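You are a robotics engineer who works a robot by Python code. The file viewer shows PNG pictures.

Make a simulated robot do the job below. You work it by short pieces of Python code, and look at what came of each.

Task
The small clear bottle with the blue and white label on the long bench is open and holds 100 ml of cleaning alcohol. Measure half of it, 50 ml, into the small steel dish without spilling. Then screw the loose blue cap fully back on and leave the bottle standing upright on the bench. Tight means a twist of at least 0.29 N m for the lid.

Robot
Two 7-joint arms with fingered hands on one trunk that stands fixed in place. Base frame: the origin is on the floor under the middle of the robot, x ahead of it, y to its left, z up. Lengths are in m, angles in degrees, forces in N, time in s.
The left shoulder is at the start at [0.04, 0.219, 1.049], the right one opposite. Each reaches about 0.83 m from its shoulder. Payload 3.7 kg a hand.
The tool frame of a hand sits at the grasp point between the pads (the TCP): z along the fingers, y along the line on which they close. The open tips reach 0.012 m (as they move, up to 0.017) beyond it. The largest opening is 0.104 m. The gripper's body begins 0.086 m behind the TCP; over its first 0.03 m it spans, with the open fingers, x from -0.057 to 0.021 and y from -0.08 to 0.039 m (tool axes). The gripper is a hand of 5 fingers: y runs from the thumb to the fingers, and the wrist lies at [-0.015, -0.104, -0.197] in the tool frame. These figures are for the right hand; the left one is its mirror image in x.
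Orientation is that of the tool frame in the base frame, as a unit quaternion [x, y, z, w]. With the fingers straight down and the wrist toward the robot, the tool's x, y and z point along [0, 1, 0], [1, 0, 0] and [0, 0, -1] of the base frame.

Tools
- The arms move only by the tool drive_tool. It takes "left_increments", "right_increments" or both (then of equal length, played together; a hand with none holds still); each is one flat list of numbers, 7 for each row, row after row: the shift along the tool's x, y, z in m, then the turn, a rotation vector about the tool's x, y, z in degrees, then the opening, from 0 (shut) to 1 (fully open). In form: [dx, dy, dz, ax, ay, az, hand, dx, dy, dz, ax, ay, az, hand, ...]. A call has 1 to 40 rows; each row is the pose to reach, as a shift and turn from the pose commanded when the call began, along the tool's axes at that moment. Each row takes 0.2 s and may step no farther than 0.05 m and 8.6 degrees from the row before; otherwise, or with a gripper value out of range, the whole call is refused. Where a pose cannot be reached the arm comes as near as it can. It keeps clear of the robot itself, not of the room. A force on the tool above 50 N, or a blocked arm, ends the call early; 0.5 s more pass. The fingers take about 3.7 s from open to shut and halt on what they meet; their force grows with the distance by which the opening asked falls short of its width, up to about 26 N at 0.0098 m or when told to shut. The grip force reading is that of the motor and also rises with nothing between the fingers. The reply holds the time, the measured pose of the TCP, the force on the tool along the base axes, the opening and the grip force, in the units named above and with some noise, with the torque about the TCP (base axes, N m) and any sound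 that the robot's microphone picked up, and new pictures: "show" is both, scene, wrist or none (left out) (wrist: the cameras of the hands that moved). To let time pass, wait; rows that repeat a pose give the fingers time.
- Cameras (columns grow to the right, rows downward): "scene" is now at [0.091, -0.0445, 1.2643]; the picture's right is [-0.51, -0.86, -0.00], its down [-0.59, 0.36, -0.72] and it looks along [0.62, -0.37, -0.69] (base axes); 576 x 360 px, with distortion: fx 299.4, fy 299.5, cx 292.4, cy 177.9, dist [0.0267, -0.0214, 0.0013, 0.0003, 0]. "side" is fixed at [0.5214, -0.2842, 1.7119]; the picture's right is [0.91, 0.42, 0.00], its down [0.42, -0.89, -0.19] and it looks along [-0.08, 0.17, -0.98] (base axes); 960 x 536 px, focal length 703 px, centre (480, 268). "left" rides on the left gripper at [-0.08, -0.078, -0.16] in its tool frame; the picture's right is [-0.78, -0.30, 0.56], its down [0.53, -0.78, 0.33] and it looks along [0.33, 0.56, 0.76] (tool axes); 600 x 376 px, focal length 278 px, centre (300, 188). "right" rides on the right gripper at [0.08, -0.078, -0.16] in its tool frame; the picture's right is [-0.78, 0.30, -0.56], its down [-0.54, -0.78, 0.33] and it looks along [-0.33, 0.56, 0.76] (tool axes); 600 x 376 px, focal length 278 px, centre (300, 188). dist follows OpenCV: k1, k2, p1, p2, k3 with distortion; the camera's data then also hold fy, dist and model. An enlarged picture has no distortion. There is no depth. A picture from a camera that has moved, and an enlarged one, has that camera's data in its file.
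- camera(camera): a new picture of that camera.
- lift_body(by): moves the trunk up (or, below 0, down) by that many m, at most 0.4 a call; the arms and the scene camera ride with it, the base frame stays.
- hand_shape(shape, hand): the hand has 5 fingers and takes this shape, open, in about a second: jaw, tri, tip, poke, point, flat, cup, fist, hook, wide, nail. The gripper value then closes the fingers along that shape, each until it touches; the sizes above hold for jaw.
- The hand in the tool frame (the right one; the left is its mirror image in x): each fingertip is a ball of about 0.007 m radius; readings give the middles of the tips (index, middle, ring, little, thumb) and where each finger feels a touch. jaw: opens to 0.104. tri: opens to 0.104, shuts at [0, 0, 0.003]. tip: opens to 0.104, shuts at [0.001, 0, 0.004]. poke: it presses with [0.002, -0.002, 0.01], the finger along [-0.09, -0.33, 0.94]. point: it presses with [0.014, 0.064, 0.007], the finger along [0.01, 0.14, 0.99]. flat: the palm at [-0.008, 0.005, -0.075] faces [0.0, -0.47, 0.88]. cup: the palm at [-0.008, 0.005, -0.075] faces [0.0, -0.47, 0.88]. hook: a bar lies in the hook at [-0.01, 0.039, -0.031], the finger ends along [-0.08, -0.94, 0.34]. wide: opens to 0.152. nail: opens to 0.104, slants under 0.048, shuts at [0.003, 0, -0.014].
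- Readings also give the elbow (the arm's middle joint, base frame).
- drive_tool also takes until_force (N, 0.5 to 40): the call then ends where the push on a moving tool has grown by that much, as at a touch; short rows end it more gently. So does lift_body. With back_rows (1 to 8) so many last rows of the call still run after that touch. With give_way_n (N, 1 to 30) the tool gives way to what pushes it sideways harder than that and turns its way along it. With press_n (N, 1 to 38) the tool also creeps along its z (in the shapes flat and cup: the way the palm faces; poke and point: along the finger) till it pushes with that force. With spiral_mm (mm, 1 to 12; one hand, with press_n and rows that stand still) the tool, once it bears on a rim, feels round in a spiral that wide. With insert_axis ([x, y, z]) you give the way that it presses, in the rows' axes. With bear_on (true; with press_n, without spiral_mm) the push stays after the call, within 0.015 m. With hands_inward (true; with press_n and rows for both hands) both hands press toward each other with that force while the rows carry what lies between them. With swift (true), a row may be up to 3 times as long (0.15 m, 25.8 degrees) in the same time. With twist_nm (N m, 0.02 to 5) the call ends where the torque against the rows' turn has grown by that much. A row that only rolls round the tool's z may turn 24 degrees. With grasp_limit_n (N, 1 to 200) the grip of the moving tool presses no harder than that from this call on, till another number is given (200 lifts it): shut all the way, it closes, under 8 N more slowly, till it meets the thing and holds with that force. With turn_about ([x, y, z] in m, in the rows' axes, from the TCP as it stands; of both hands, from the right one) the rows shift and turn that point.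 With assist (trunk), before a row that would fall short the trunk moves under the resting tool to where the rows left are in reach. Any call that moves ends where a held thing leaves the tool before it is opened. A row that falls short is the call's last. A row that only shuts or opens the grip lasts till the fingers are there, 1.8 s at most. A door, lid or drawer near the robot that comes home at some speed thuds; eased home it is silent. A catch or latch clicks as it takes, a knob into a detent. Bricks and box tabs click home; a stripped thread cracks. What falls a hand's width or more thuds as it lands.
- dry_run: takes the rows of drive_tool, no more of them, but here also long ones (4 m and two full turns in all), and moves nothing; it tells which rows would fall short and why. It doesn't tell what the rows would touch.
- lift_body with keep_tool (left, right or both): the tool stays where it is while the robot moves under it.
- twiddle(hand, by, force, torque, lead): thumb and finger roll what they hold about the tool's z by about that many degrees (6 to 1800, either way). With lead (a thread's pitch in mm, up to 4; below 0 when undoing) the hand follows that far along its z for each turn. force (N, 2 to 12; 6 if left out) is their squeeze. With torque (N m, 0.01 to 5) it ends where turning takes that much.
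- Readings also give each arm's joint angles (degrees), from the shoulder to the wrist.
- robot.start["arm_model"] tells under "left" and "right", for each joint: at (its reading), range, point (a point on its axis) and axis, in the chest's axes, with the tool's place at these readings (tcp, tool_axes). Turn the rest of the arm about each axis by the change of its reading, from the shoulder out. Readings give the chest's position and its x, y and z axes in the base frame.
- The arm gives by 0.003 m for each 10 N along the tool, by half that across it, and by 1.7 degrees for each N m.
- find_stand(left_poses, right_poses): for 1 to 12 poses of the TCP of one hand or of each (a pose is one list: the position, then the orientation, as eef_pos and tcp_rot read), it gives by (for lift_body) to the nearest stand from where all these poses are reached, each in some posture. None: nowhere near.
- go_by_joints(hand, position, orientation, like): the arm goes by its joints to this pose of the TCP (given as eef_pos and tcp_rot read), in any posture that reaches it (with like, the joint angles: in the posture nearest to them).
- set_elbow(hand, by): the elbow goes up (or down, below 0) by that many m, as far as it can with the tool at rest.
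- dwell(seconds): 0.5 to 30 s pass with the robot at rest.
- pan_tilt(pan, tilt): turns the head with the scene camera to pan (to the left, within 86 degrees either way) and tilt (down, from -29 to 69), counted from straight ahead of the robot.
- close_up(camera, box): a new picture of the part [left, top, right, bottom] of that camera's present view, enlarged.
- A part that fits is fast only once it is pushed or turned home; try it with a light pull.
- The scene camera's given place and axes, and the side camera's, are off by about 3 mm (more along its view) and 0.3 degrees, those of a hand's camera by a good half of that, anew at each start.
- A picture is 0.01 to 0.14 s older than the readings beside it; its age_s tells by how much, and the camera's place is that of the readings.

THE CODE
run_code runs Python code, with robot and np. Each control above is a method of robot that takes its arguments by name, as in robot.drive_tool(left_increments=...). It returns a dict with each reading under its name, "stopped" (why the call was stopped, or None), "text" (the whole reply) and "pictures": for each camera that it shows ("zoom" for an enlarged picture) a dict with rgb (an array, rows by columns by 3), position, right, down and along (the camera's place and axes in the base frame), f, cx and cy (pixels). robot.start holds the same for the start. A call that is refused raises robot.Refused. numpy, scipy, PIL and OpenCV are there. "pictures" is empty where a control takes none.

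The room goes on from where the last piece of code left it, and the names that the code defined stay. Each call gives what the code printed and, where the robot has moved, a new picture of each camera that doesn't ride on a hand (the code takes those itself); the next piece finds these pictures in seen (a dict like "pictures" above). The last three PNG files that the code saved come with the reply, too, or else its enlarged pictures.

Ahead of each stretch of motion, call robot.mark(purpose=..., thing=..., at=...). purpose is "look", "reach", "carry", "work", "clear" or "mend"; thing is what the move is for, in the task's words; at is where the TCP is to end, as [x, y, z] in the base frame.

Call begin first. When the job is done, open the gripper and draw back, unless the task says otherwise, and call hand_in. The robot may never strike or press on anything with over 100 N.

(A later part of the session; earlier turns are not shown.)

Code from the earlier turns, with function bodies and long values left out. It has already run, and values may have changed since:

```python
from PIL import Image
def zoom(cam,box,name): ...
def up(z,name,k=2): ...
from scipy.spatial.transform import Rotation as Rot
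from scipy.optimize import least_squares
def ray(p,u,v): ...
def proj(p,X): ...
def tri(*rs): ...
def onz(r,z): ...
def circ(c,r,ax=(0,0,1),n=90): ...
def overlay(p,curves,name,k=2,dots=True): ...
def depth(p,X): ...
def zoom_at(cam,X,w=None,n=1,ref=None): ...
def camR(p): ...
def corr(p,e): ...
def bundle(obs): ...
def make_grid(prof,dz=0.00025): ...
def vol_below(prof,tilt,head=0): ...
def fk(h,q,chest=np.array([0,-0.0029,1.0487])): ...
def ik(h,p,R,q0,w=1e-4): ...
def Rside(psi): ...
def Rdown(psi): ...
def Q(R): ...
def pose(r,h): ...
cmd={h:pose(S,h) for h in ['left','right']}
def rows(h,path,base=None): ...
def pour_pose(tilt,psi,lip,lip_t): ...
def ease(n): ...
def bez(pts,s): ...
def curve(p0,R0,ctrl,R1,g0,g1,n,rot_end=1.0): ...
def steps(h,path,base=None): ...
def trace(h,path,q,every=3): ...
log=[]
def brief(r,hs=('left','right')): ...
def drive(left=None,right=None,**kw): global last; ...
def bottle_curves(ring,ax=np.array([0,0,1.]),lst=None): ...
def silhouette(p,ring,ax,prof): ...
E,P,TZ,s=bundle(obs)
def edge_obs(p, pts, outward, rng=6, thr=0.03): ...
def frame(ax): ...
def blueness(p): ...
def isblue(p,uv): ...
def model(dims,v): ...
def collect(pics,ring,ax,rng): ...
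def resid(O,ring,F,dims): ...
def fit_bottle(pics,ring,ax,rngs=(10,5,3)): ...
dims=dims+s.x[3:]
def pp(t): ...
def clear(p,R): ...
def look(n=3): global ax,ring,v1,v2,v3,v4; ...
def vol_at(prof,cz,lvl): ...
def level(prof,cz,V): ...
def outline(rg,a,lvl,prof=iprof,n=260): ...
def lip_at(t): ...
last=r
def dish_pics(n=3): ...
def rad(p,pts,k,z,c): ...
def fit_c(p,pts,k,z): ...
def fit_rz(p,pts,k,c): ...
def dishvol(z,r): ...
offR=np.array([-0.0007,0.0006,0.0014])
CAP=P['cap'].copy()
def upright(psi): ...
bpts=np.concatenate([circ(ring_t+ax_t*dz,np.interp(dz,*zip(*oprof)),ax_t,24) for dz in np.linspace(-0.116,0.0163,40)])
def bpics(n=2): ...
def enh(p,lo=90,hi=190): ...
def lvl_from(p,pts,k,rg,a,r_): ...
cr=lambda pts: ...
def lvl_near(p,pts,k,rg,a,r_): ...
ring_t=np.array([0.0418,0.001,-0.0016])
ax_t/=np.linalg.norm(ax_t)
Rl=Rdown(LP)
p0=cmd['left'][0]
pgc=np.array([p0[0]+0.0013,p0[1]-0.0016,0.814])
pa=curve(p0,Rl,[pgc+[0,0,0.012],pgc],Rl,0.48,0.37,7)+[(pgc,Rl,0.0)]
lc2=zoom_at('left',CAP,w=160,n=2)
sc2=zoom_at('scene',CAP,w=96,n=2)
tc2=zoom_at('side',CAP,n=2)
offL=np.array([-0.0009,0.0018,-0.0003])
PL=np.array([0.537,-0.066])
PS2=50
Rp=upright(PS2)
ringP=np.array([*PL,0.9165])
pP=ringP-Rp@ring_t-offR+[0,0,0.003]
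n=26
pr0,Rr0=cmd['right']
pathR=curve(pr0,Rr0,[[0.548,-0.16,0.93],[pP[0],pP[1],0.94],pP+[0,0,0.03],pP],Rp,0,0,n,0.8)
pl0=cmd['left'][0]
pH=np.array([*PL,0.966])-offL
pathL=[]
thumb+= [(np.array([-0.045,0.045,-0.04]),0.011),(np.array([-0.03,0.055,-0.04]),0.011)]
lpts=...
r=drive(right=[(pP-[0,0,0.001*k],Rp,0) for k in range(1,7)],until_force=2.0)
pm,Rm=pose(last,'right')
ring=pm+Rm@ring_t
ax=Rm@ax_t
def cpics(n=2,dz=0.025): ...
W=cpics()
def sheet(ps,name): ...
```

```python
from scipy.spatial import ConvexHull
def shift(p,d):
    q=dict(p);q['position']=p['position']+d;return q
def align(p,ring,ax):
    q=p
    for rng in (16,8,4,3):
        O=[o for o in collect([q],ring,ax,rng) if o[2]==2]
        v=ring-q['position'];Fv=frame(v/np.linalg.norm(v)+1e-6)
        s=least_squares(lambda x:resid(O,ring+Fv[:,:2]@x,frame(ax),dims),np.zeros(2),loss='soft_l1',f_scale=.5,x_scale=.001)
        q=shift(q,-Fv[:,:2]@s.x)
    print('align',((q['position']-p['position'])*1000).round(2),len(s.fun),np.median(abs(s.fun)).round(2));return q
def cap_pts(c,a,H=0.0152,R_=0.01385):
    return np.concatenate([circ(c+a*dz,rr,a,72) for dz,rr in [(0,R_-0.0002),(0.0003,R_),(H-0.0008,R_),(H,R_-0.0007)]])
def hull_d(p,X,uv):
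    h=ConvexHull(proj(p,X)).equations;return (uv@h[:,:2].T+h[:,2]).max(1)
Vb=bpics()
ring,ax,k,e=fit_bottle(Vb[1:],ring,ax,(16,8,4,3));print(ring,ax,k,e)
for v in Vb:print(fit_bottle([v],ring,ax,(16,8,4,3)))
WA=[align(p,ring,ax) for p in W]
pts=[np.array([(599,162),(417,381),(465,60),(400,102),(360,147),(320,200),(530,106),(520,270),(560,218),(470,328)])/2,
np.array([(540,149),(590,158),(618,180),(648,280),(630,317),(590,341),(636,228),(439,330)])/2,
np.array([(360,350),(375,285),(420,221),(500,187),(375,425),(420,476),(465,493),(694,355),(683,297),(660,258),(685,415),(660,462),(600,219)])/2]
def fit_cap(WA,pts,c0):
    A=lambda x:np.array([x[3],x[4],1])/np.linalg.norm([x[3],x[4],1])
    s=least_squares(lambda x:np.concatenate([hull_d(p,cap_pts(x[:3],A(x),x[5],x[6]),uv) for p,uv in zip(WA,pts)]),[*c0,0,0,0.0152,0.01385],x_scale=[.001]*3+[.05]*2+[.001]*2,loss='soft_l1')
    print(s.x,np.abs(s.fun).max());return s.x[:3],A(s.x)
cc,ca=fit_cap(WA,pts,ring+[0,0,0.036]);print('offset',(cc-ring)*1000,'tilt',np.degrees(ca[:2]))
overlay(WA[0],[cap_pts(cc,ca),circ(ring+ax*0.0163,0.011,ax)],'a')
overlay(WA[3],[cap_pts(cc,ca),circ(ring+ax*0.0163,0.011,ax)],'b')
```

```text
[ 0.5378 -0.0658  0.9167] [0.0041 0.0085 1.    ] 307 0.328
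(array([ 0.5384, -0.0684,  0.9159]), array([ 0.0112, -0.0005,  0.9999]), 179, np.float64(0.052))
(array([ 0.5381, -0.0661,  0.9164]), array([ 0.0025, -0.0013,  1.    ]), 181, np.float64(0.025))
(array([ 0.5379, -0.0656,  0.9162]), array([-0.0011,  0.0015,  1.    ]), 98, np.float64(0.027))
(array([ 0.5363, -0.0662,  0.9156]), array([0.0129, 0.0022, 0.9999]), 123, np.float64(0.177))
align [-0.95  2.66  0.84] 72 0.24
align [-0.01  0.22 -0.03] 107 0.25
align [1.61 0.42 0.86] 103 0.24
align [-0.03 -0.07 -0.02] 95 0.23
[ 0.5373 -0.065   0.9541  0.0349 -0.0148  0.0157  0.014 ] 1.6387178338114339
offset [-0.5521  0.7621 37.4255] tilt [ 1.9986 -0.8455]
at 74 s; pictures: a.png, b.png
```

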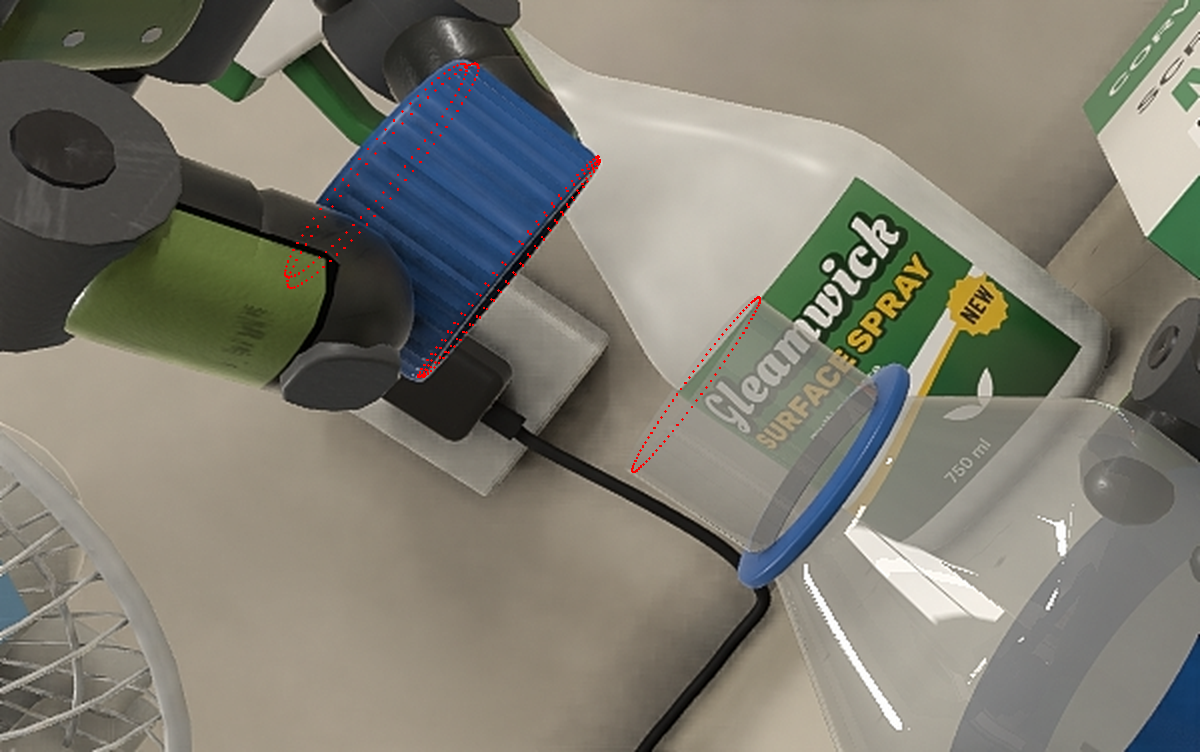

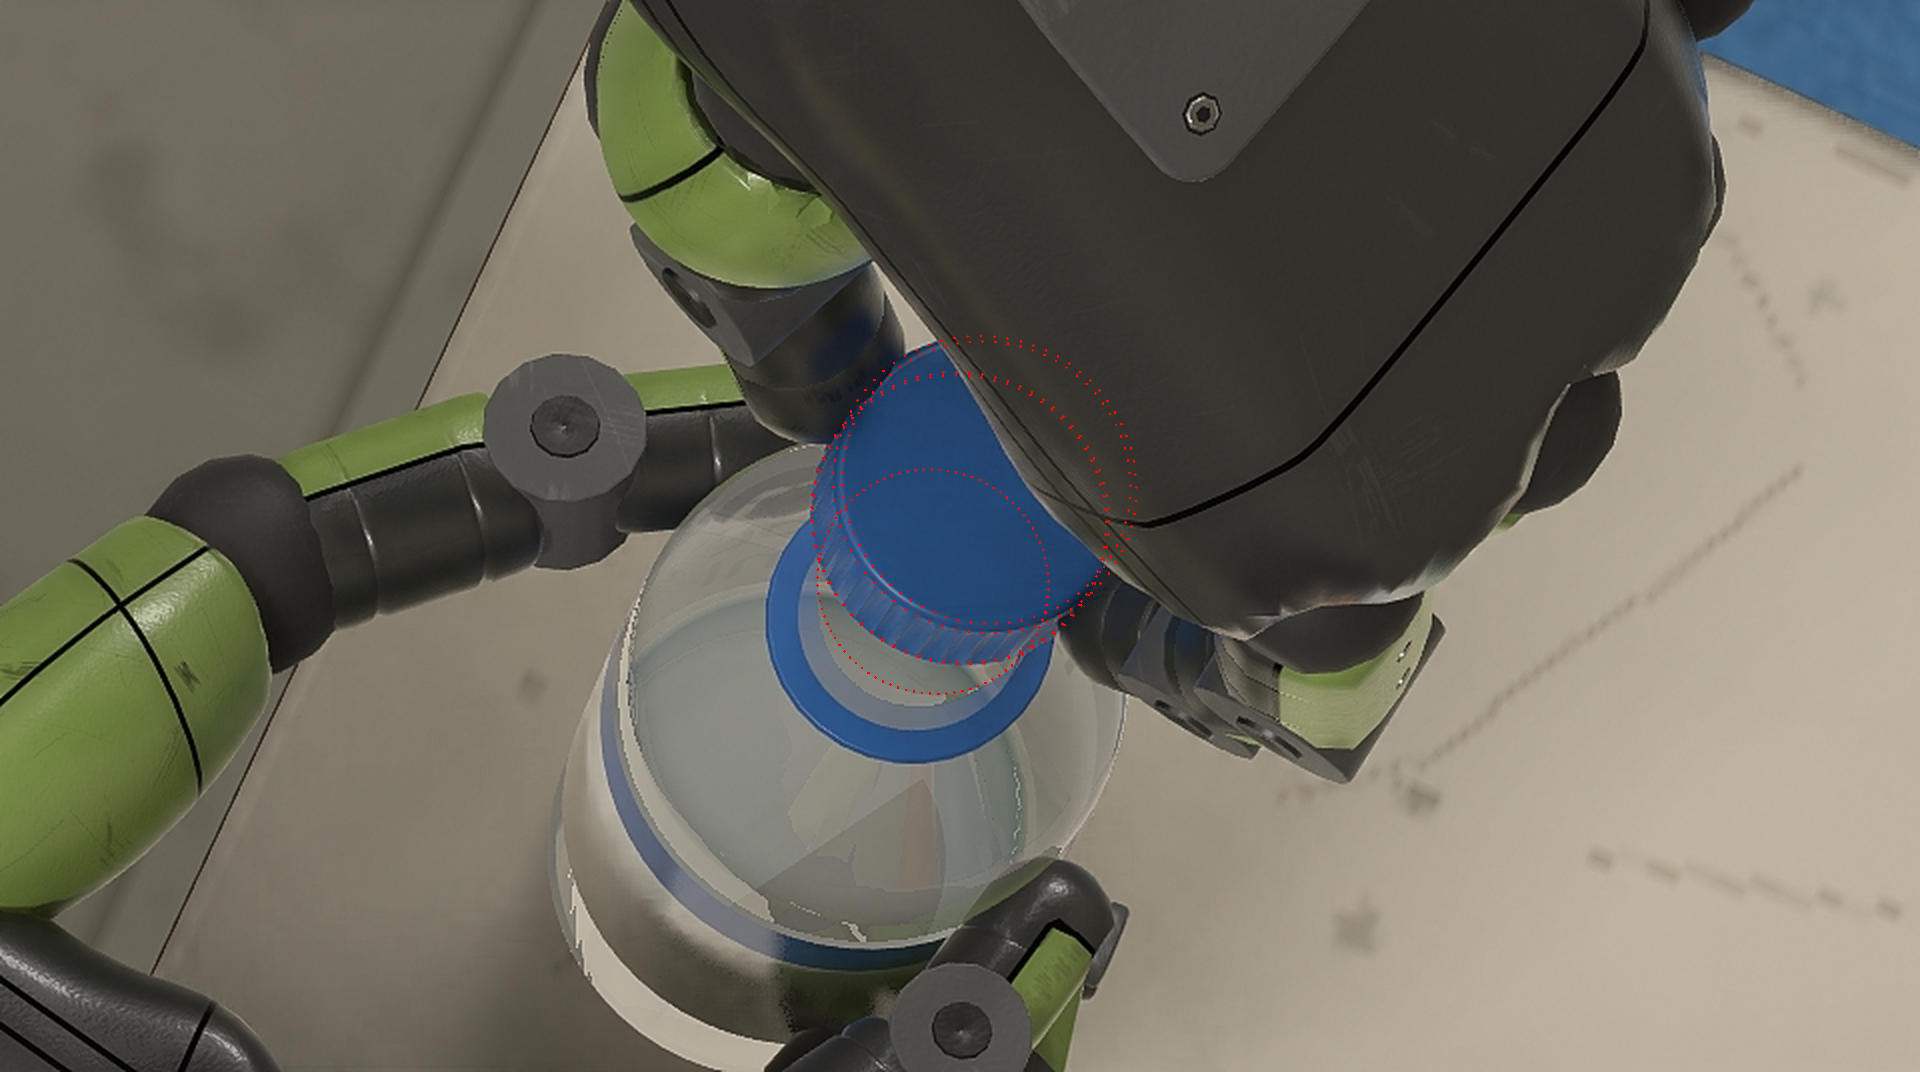

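```python
axb=np.array([0.002,0.001,1]);axb/=np.linalg.norm(axb)
v=np.cross(ca,axb);dR=Rot.from_rotvec(v)
pl0,Rl0=cmd['left'];tcp=pose(last,'left')[0];rel=tcp-cc
def cap_pose(h,u=1):
    Rr=Rot.from_rotvec(v*u);c=ring+axb*h;c[:2]=cc[:2]+(c[:2]-cc[:2])*u
    return (pl0+(c+Rr.apply(rel)-tcp),Rr.as_matrix()@Rl0,0)
hs=[0.036,0.033,0.029,0.025,0.022,0.0195,0.0175]+list(np.arange(0.016,0.0005,-0.0015))
pa=[cap_pose(h,min(1,(i+1)/4)) for i,h in enumerate(hs)]
robot.mark(purpose='carry',thing='loose blue cap',at=cap_pose(0.004)[0].tolist())
r=drive(left=pa,until_force=2.5);print(r['text'])
W=cpics(2,0.012);WA=[align(p,ring,ax) for p in W[:3]]
up(W[0],'a');up(W[1],'b');up(W[2],'c')
```

```text
t 77.8 stopped stopped in row 16 (left hand): the force on the tool changed by as much as was asked; the commanded pose now lies on the row's line, as far along as the tool got
left [ 0.5391 -0.0667  0.9376] err mm [0. 0. 0.] deg [0. 0. 0.] F [0.0, 0.6, 0.8] T [0.0, -0.02, 0.0] w 0.024 gf 9.1 q [107.6, 10.4, -97.4, 87.6, 71.6, -69.2, 68.6]
time: 77.8
left_eef_pos: [0.5391, -0.0667, 0.9376]
left_tcp_rot: [0.793, 0.609, 0.009, 0.015]
left_wrist_force: [0.0, 0.6, 0.8]
left_wrist_torque: [0.0, -0.02, 0.0]
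left_grip_width: 0.024
left_gripper_force: 9.1
left_shape: tip
left_fingertips: [[-0.0003, 0.0163, 0.0044], [0.008, -0.0017, -0.0584], [0.0252, -0.004, -0.0659], [0.037, -0.007, -0.0706], [-0.0001, -0.0198, 0.0017]]
left_touch: [[0.0011, 0.0126, 0.0027], -, -, -, [-0.0006, -0.0134, 0.0025]]
left_joint angles: [107.6, 10.4, -97.4, 87.6, 71.6, -69.2, 68.6]
left_elbow: [0.344, 0.2586, 1.1416]
right_eef_pos: [0.5406, -0.0641, 0.875]
right_tcp_rot: [0.634, 0.316, 0.649, -0.278]
right_wrist_force: [0.1, -0.3, 0.8]
right_wrist_torque: [-0.02, -0.02, 0.02]
right_grip_width: 0.0396
right_gripper_force: 14.8
right_shape: jaw
right_fingertips: [[0.006, 0.0267, 0.0039], [-0.0106, 0.0267, 0.0034], [-0.0284, 0.0271, 0.0], [-0.0428, 0.0236, -0.0117], [0.0024, -0.0297, 0.0026]]
right_touch: [[0.0059, 0.0228, 0.0036], [-0.011, 0.0219, 0.0044], [-0.0272, 0.021, -0.0006], [-0.0426, 0.0197, -0.0096], [0.0011, -0.025, 0.0034]]
right_joint angles: [66.3, 42.6, -101.9, 116.2, 142.4, 68.2, 15.4]
right_elbow: [0.2606, -0.4198, 0.9472]
left joints allow a turn about the tool's z of: [110.0, -90.0]
trunk travel left (down, up): [-0.287, 0.185]
chest position: [0.0017, -0.0007, 1.0491]
chest axes: [[1.0, 0.0, -0.0017], [0.0, 1.0, 0.0009], [0.0017, -0.0009, 1.0]]
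head pan, tilt: [-30.9, 43.6]
stopped in row 16 (left hand): the force on the tool changed by as much as was asked; the commanded pose now lies on the row's line, as far along as the tool got
align [-0.8   2.38  1.01] 69 0.21
align [0.12 0.01 0.15] 76 0.25
align [0.43 0.05 0.26] 61 0.19
at 78 s; pictures: scene, side, a.png, b.png, c.png
```

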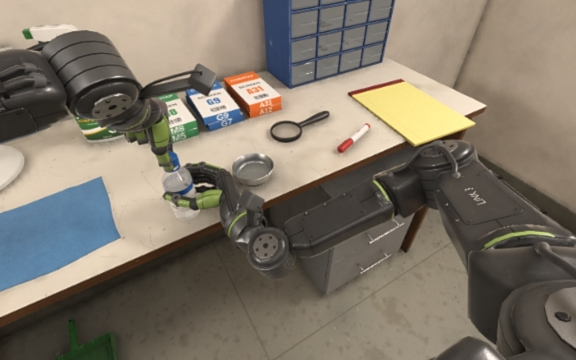

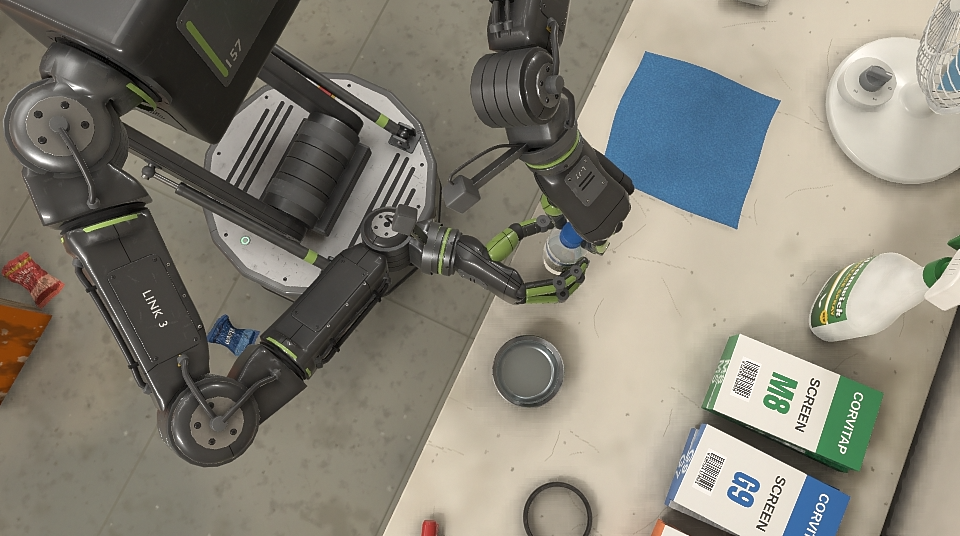

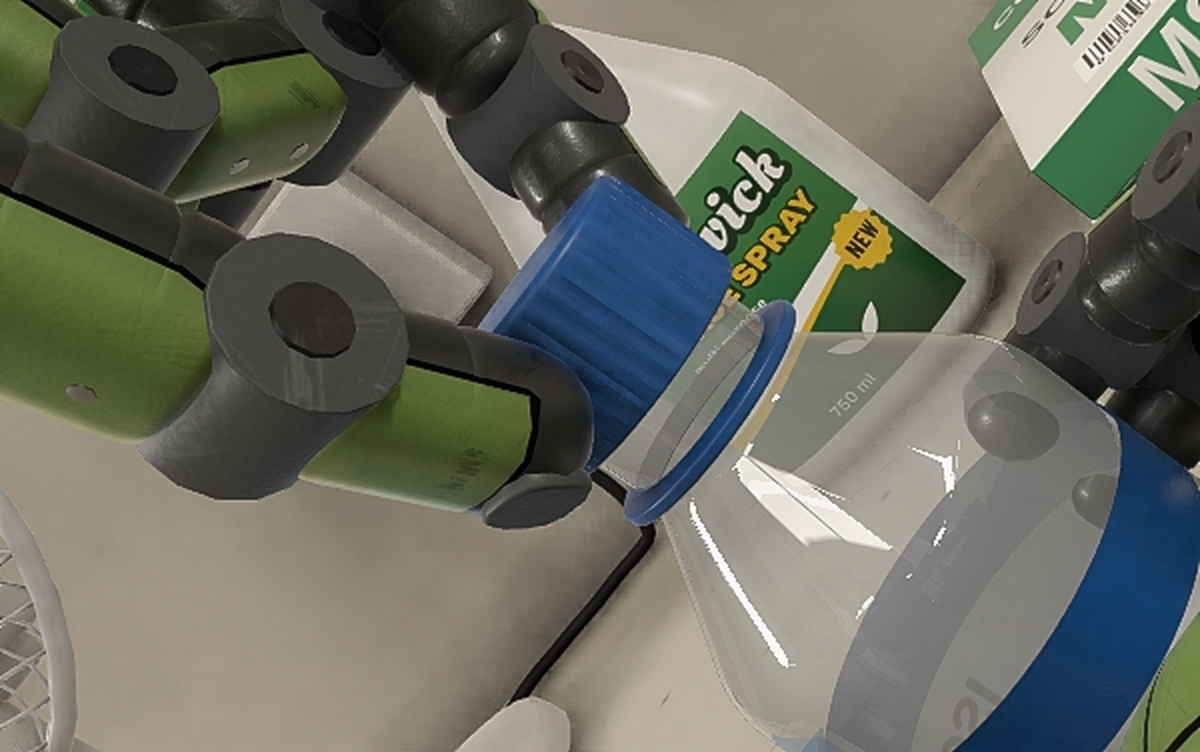

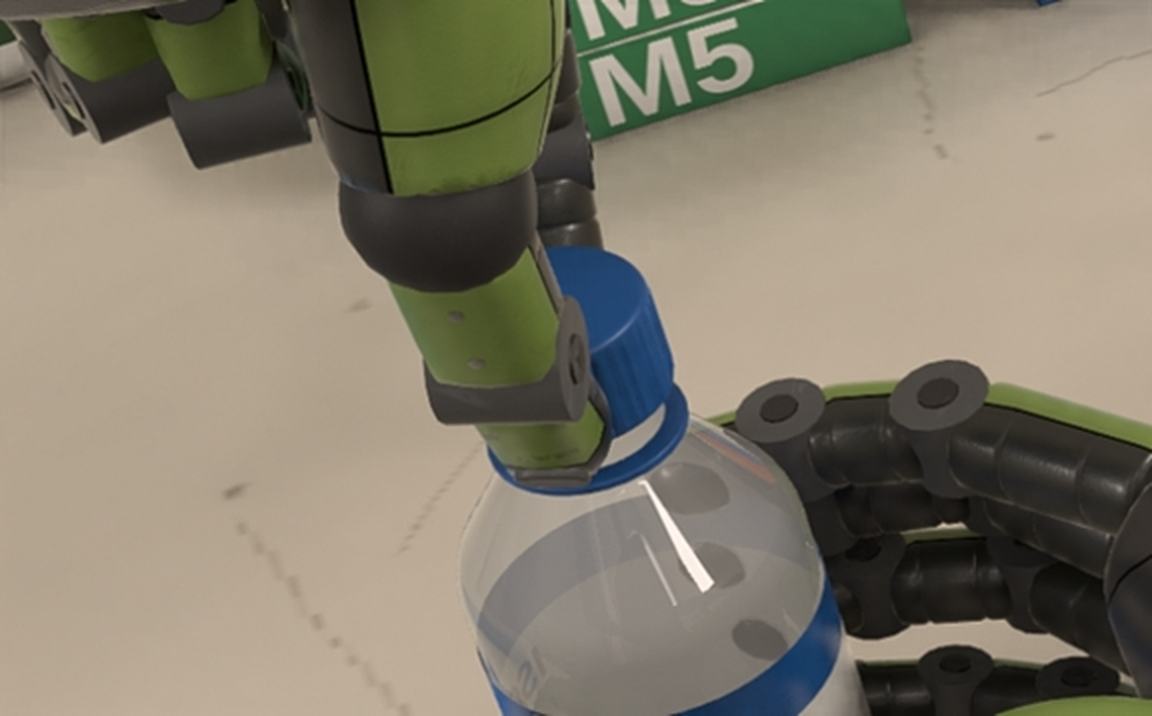

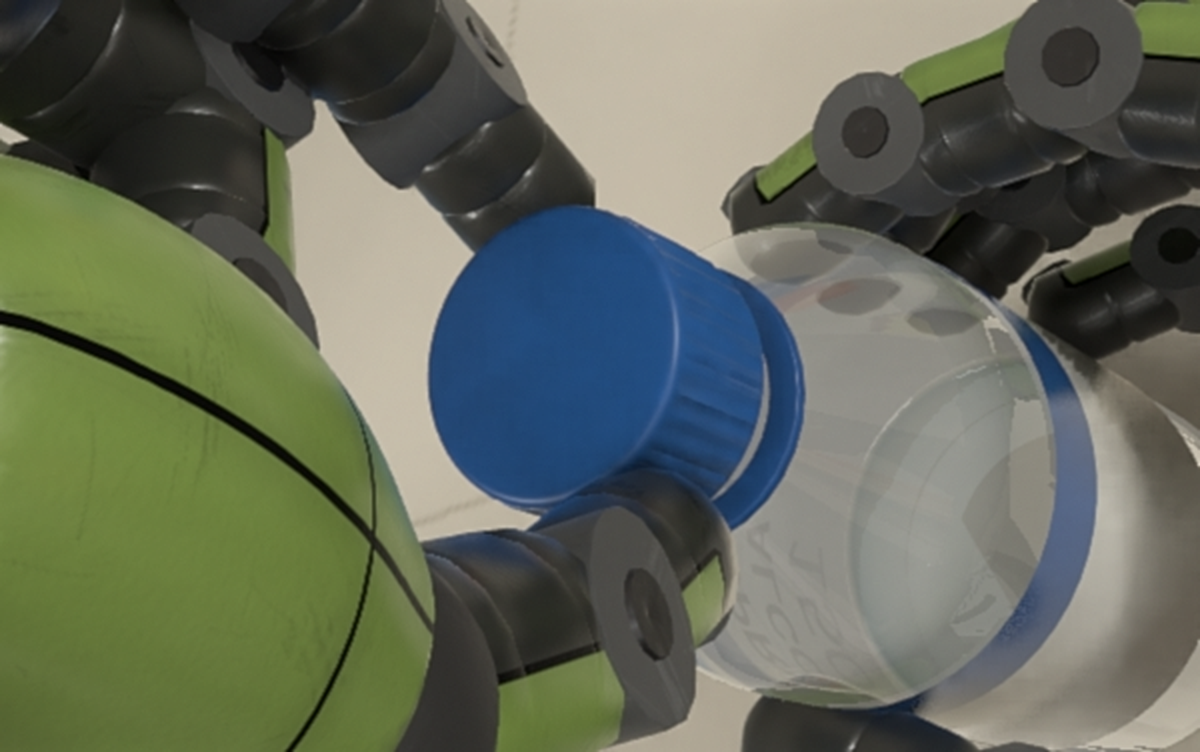

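```python
pts=[np.array([(730,260),(606,176),(560,222),(520,272),(482,322),(670,216),(715,313),(670,383),(625,440),(592,471)])/2,
np.array([(575,247),(620,257),(645,280),(674,375),(655,411),(615,435),(662,328)])/2,
np.array([(429,372),(445,303),(490,241),(570,207),(445,447),(490,497),(535,513),(665,239)])/2]
def fit_cap(WA,pts,c0):
    A=lambda x:np.array([x[3],x[4],1])/np.linalg.norm([x[3],x[4],1])
    s=least_squares(lambda x:np.concatenate([hull_d(p,cap_pts(x[:3],A(x),0.0157,0.014),uv) for p,uv in zip(WA,pts)]),[*c0,0,0],x_scale=[.001]*3+[.05]*2,loss='soft_l1')
    print(s.x,np.abs(s.fun).max());return s.x[:3],A(s.x)
cc,ca=fit_cap(WA,pts,ring+[0,0,0.007]);print('offset',(cc-ring)*1000,'tilt',np.degrees(ca[:2]))
```

```text
[ 0.538  -0.0657  0.9242 -0.0104 -0.0134] 1.6130638490816978
offset [0.157  0.1077 7.5507] tilt [-0.597  -0.7667]
at 78 s; pictures: none, as the robot has not moved
```

```python
robot.mark(purpose='work',thing='screw the blue cap on',at=[0.538,-0.066,0.934])
r=robot.twiddle(hand='left',by=270,force=6,torque=0.12,lead=3);last=r;log.append(r);print(r['text'])
W=cpics(2,0.012)
up(W[0],'a');up(W[1],'b');up(W[2],'c')
```

```text
time: 100.2
left_eef_pos: [0.538, -0.0671, 0.9357]
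left_tcp_rot: [0.793, 0.609, 0.009, 0.015]
left_wrist_force: [-0.2, -0.4, -0.5]
left_wrist_torque: [-0.01, 0.01, -0.03]
left_grip_width: 0.0343
left_gripper_force: 0.1
left_shape: tip
left_fingertips: [[-0.0012, 0.0235, 0.0041], [0.0087, -0.0031, -0.0507], [0.0252, -0.0045, -0.0581], [0.0367, -0.0066, -0.0652], [0.0008, -0.024, 0.0012]]
left_joint angles: [107.4, 10.3, -97.5, 87.6, 71.4, -69.1, 68.7]
left_elbow: [0.3461, 0.2567, 1.1402]
right_eef_pos: [0.5404, -0.0652, 0.8757]
right_tcp_rot: [0.634, 0.316, 0.649, -0.278]
right_wrist_force: [-0.2, 0.0, 0.3]
right_wrist_torque: [0.0, 0.0, 0.0]
right_grip_width: 0.0392
right_gripper_force: 15.0
right_shape: jaw
right_fingertips: [[0.0066, 0.0278, 0.0041], [-0.0106, 0.0267, 0.0034], [-0.0275, 0.0274, -0.0006], [-0.042, 0.0239, -0.0133], [0.0024, -0.0297, 0.0026]]
right_touch: [[0.0061, 0.0225, 0.0035], [-0.011, 0.022, 0.0037], [-0.0274, 0.0217, -0.0004], [-0.0424, 0.0199, -0.0097], [0.0022, -0.0251, 0.0026]]
right_joint angles: [66.3, 42.6, -101.9, 116.1, 142.3, 68.3, 15.4]
right_elbow: [0.2637, -0.4188, 0.9456]
trunk travel left (down, up): [-0.287, 0.185]
chest position: [0.0019, -0.0008, 1.049]
chest axes: [[1.0, 0.0, -0.002], [0.0, 1.0, 0.001], [0.002, -0.001, 1.0]]
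head pan, tilt: [-30.9, 43.6]
fingers rolled: 268.0
strokes: 11
at 100 s; pictures: scene, side, a.png, b.png, c.png
```

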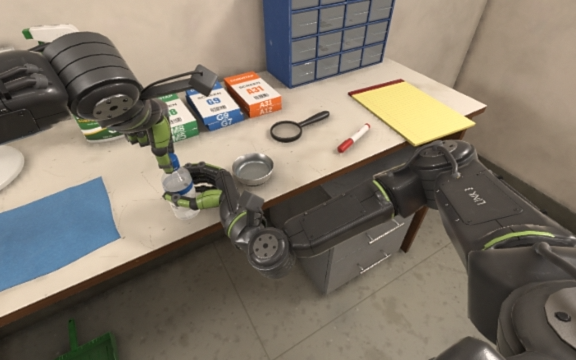

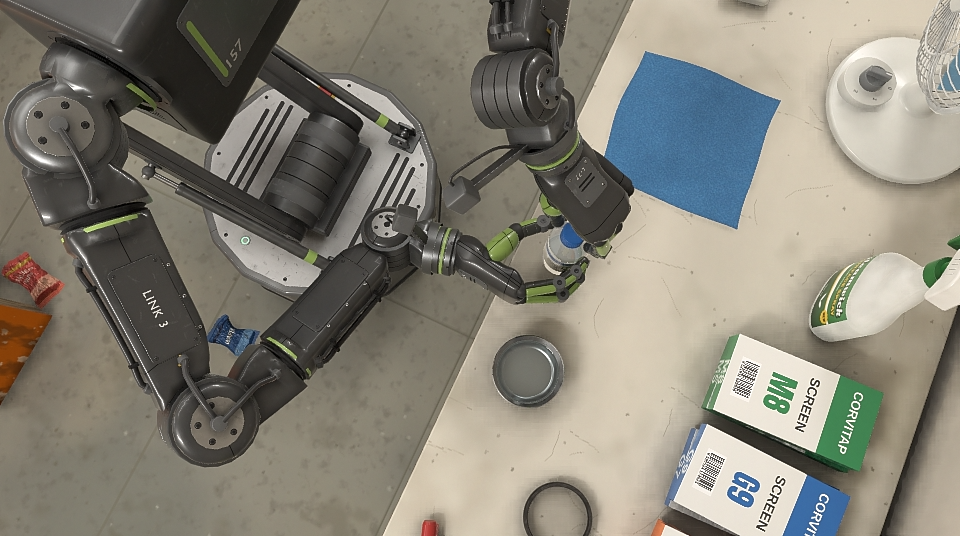

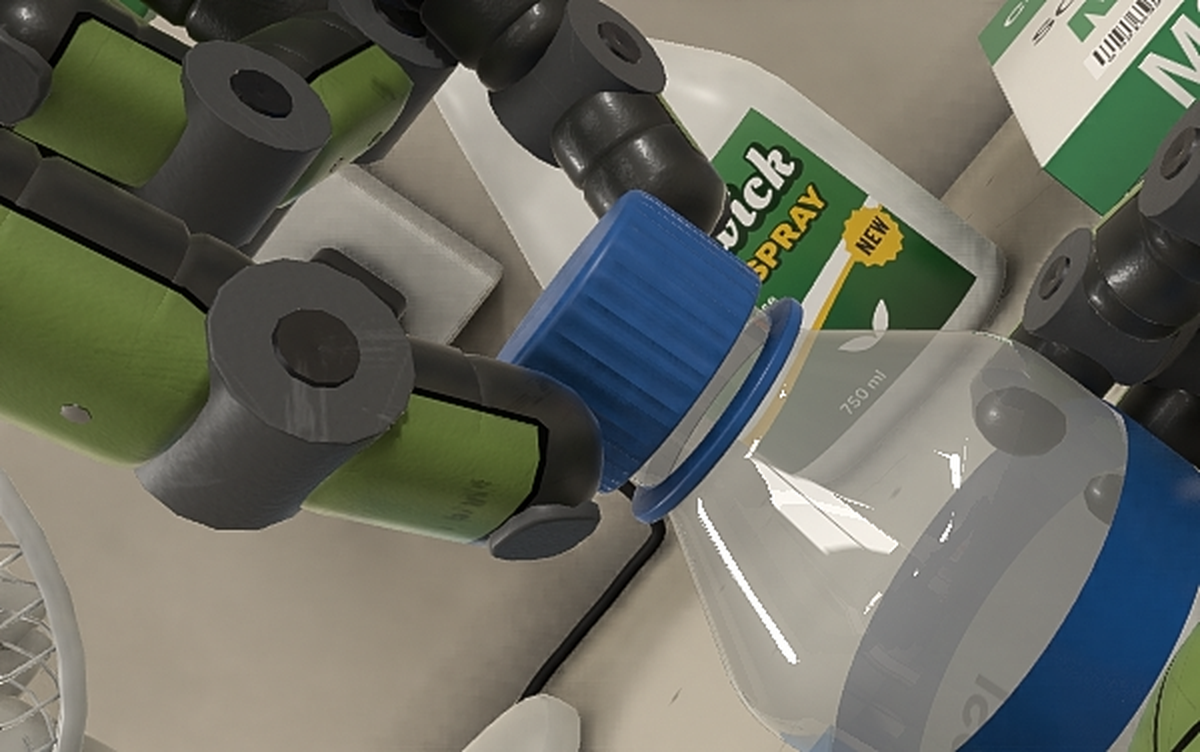

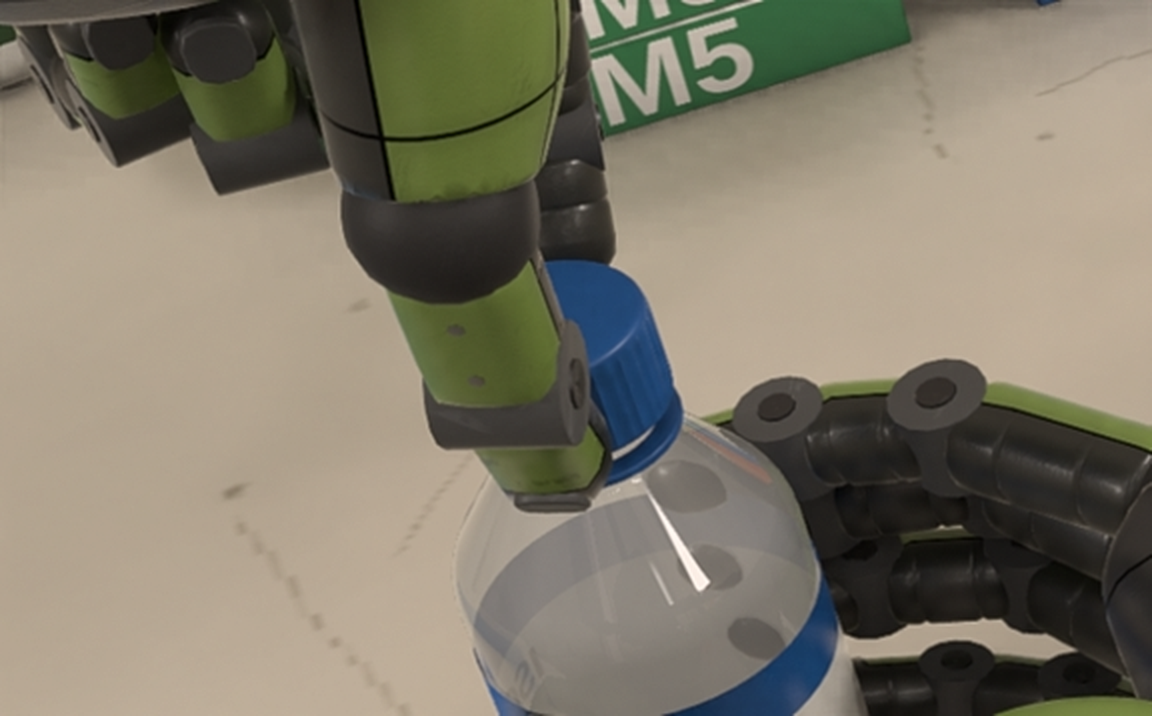

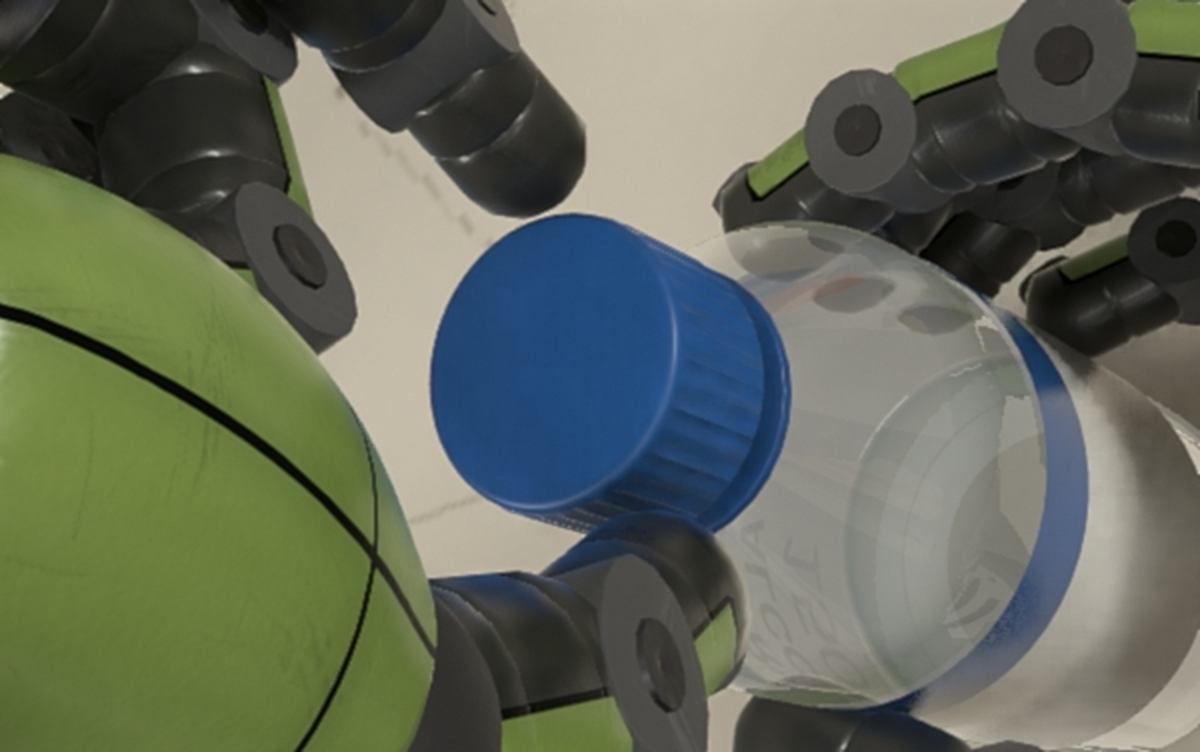

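```python
robot.mark(purpose='work',thing='screw the blue cap on',at=[0.538,-0.066,0.932])
r=robot.twiddle(hand='left',by=480,force=8,torque=0.08,lead=3.2);last=r;log.append(r);print(r['text'])
W=cpics(2,0.012)
up(W[0],'a');up(W[1],'b');up(W[2],'c')
```

```text
time: 132.8
left_eef_pos: [0.5387, -0.0674, 0.9321]
left_tcp_rot: [0.793, 0.609, 0.009, 0.015]
left_wrist_force: [0.0, 0.4, 0.0]
left_mean force: [-0.31, 0.18, 0.06]
left_wrist_torque: [-0.01, -0.02, 0.0]
left_grip_width: 0.031
left_gripper_force: 0.1
left_shape: tip
left_fingertips: [[0.0006, 0.023, 0.0044], [0.0087, -0.0031, -0.0507], [0.0248, -0.0068, -0.0591], [0.0373, -0.0079, -0.0649], [0.0005, -0.0245, 0.0028]]
left_joint angles: [107.1, 10.3, -97.6, 87.7, 71.0, -68.9, 68.9]
left_elbow: [0.3403, 0.2558, 1.1413]
right_eef_pos: [0.5395, -0.0668, 0.8744]
right_tcp_rot: [0.633, 0.316, 0.649, -0.279]
right_wrist_force: [-0.6, -0.2, 2.6]
right_mean force: [0.52, -0.43, 0.32]
right_wrist_torque: [-0.02, -0.02, 0.02]
right_grip_width: 0.0385
right_gripper_force: 14.4
right_shape: jaw
right_fingertips: [[0.0066, 0.0278, 0.0041], [-0.0106, 0.0267, 0.0034], [-0.0278, 0.0275, -0.0005], [-0.0419, 0.0261, -0.0124], [0.0024, -0.0297, 0.0026]]
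right_touch: [[0.0065, 0.0226, 0.0036], [-0.0109, 0.0224, 0.0044], [-0.0273, 0.0203, 0.0], -, [0.0005, -0.025, 0.0043]]
right_joint angles: [66.3, 42.6, -101.8, 116.2, 142.3, 68.3, 15.4]
right_elbow: [0.2609, -0.4184, 0.9471]
trunk travel left (down, up): [-0.287, 0.185]
chest position: [0.0017, -0.0008, 1.0491]
chest axes: [[1.0, 0.0, -0.0017], [0.0, 1.0, 0.001], [0.0017, -0.001, 1.0]]
head pan, tilt: [-30.9, 43.6]
fingers rolled: 479.0
strokes: 15
at 133 s; pictures: scene, side, a.png, b.png, c.png
```

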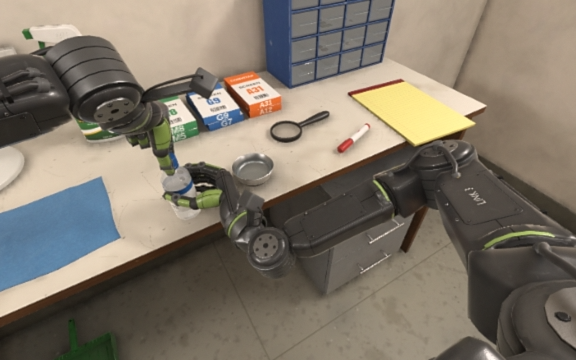

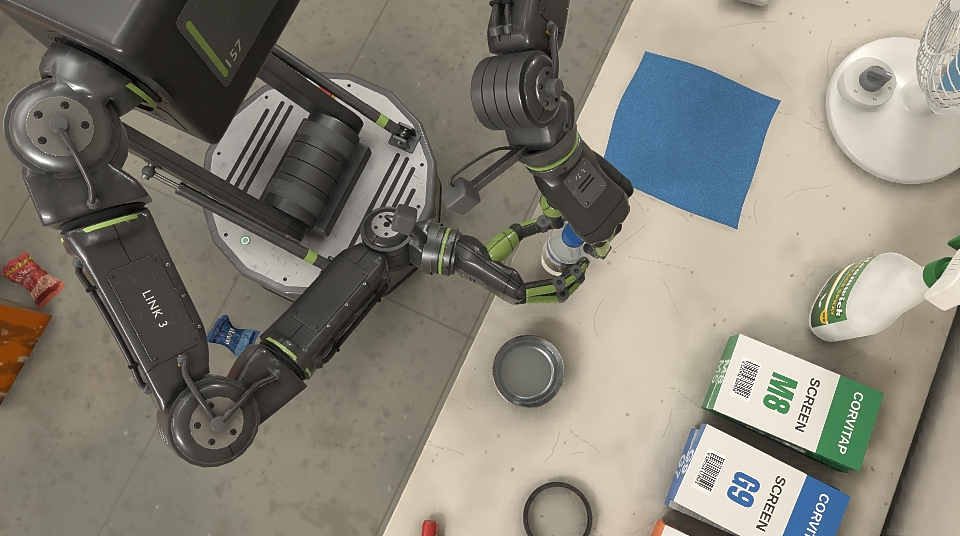

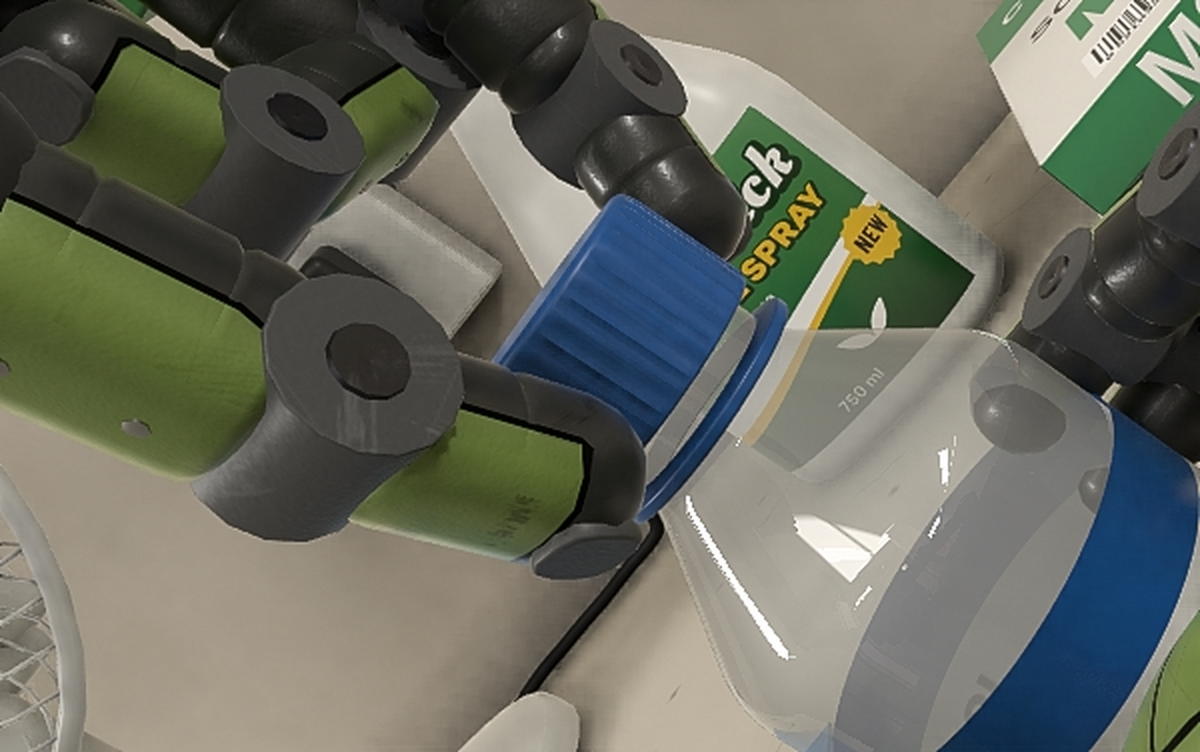

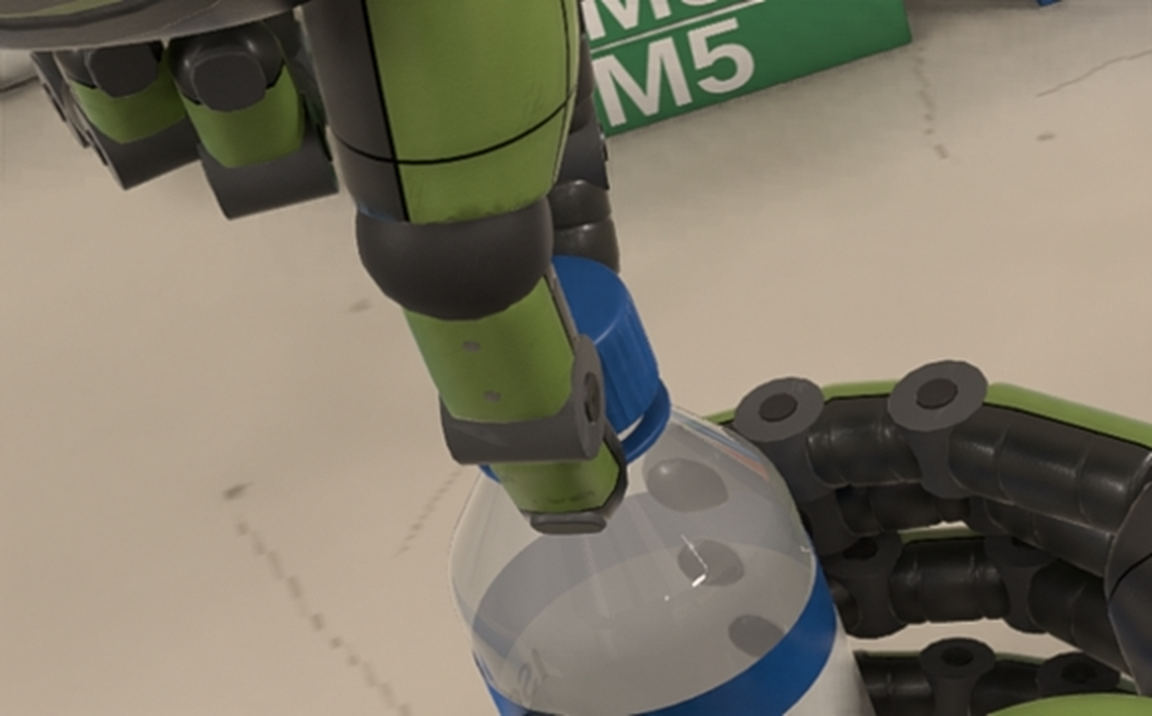

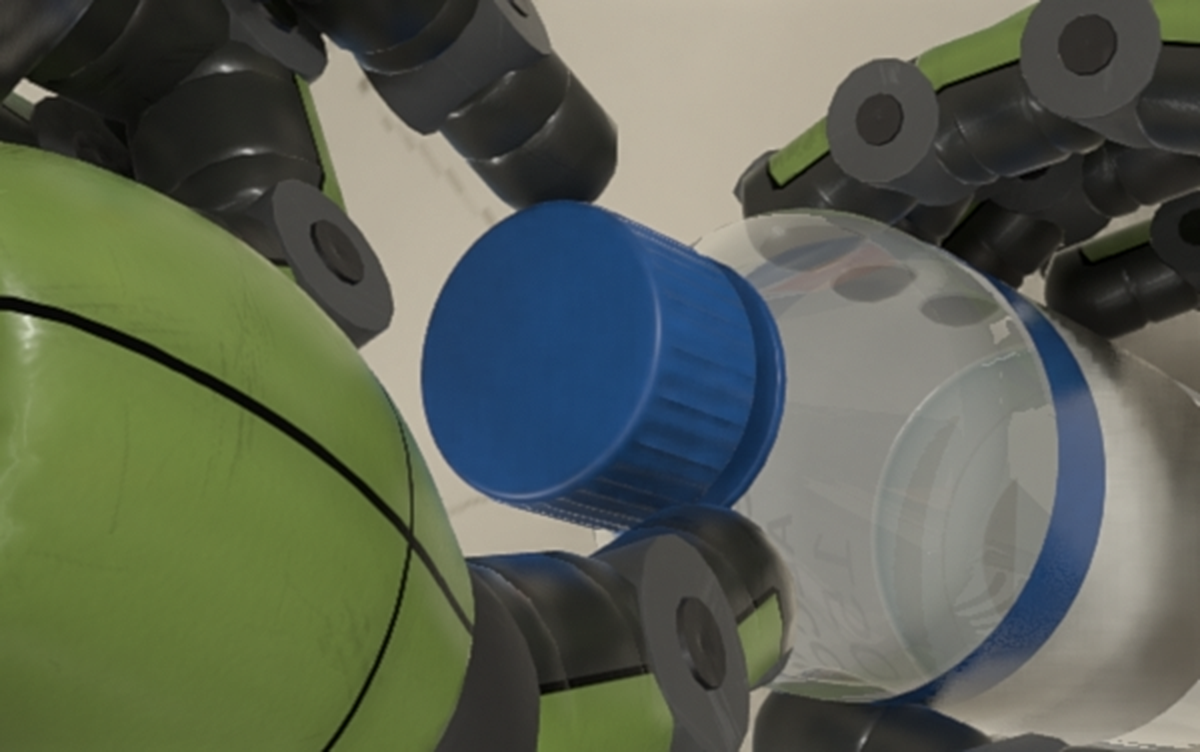

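```python
Vb=bpics()
ring_prev=ring.copy()
for v_ in Vb:
    try:print(fit_bottle([v_],ring,ax,(20,10,4,3)))
    except Exception as ex:print(ex)
ring,ax,k,e=fit_bottle(Vb[1:],ring,ax,(20,10,4,3));print('all',ring,ax,k,e)
overlay(Vb[1],bottle_curves(ring,ax),'a')
overlay(Vb[2],bottle_curves(ring,ax),'b')
zr=corr(zoom_at('right',ring+[0,0,0.008],n=3),E['right']);up(zr,'c')
```

```text
(array([ 0.5419, -0.0651,  0.914 ]), array([0.1391, 0.0834, 0.9868]), 181, np.float64(0.742))
(array([ 0.5369, -0.0637,  0.9191]), array([0.0013, 0.0429, 0.9991]), 120, np.float64(0.108))
(array([ 0.5394, -0.0629,  0.9141]), array([0.0319, 0.0401, 0.9987]), 81, np.float64(0.043))
(array([ 0.538 , -0.0658,  0.92  ]), array([0.0213, 0.0278, 0.9994]), 110, np.float64(0.255))
all [ 0.5393 -0.0638  0.9172] [0.0311 0.0617 0.9976] 236 0.376
at 133 s; pictures: a.png, b.png, c.png
```

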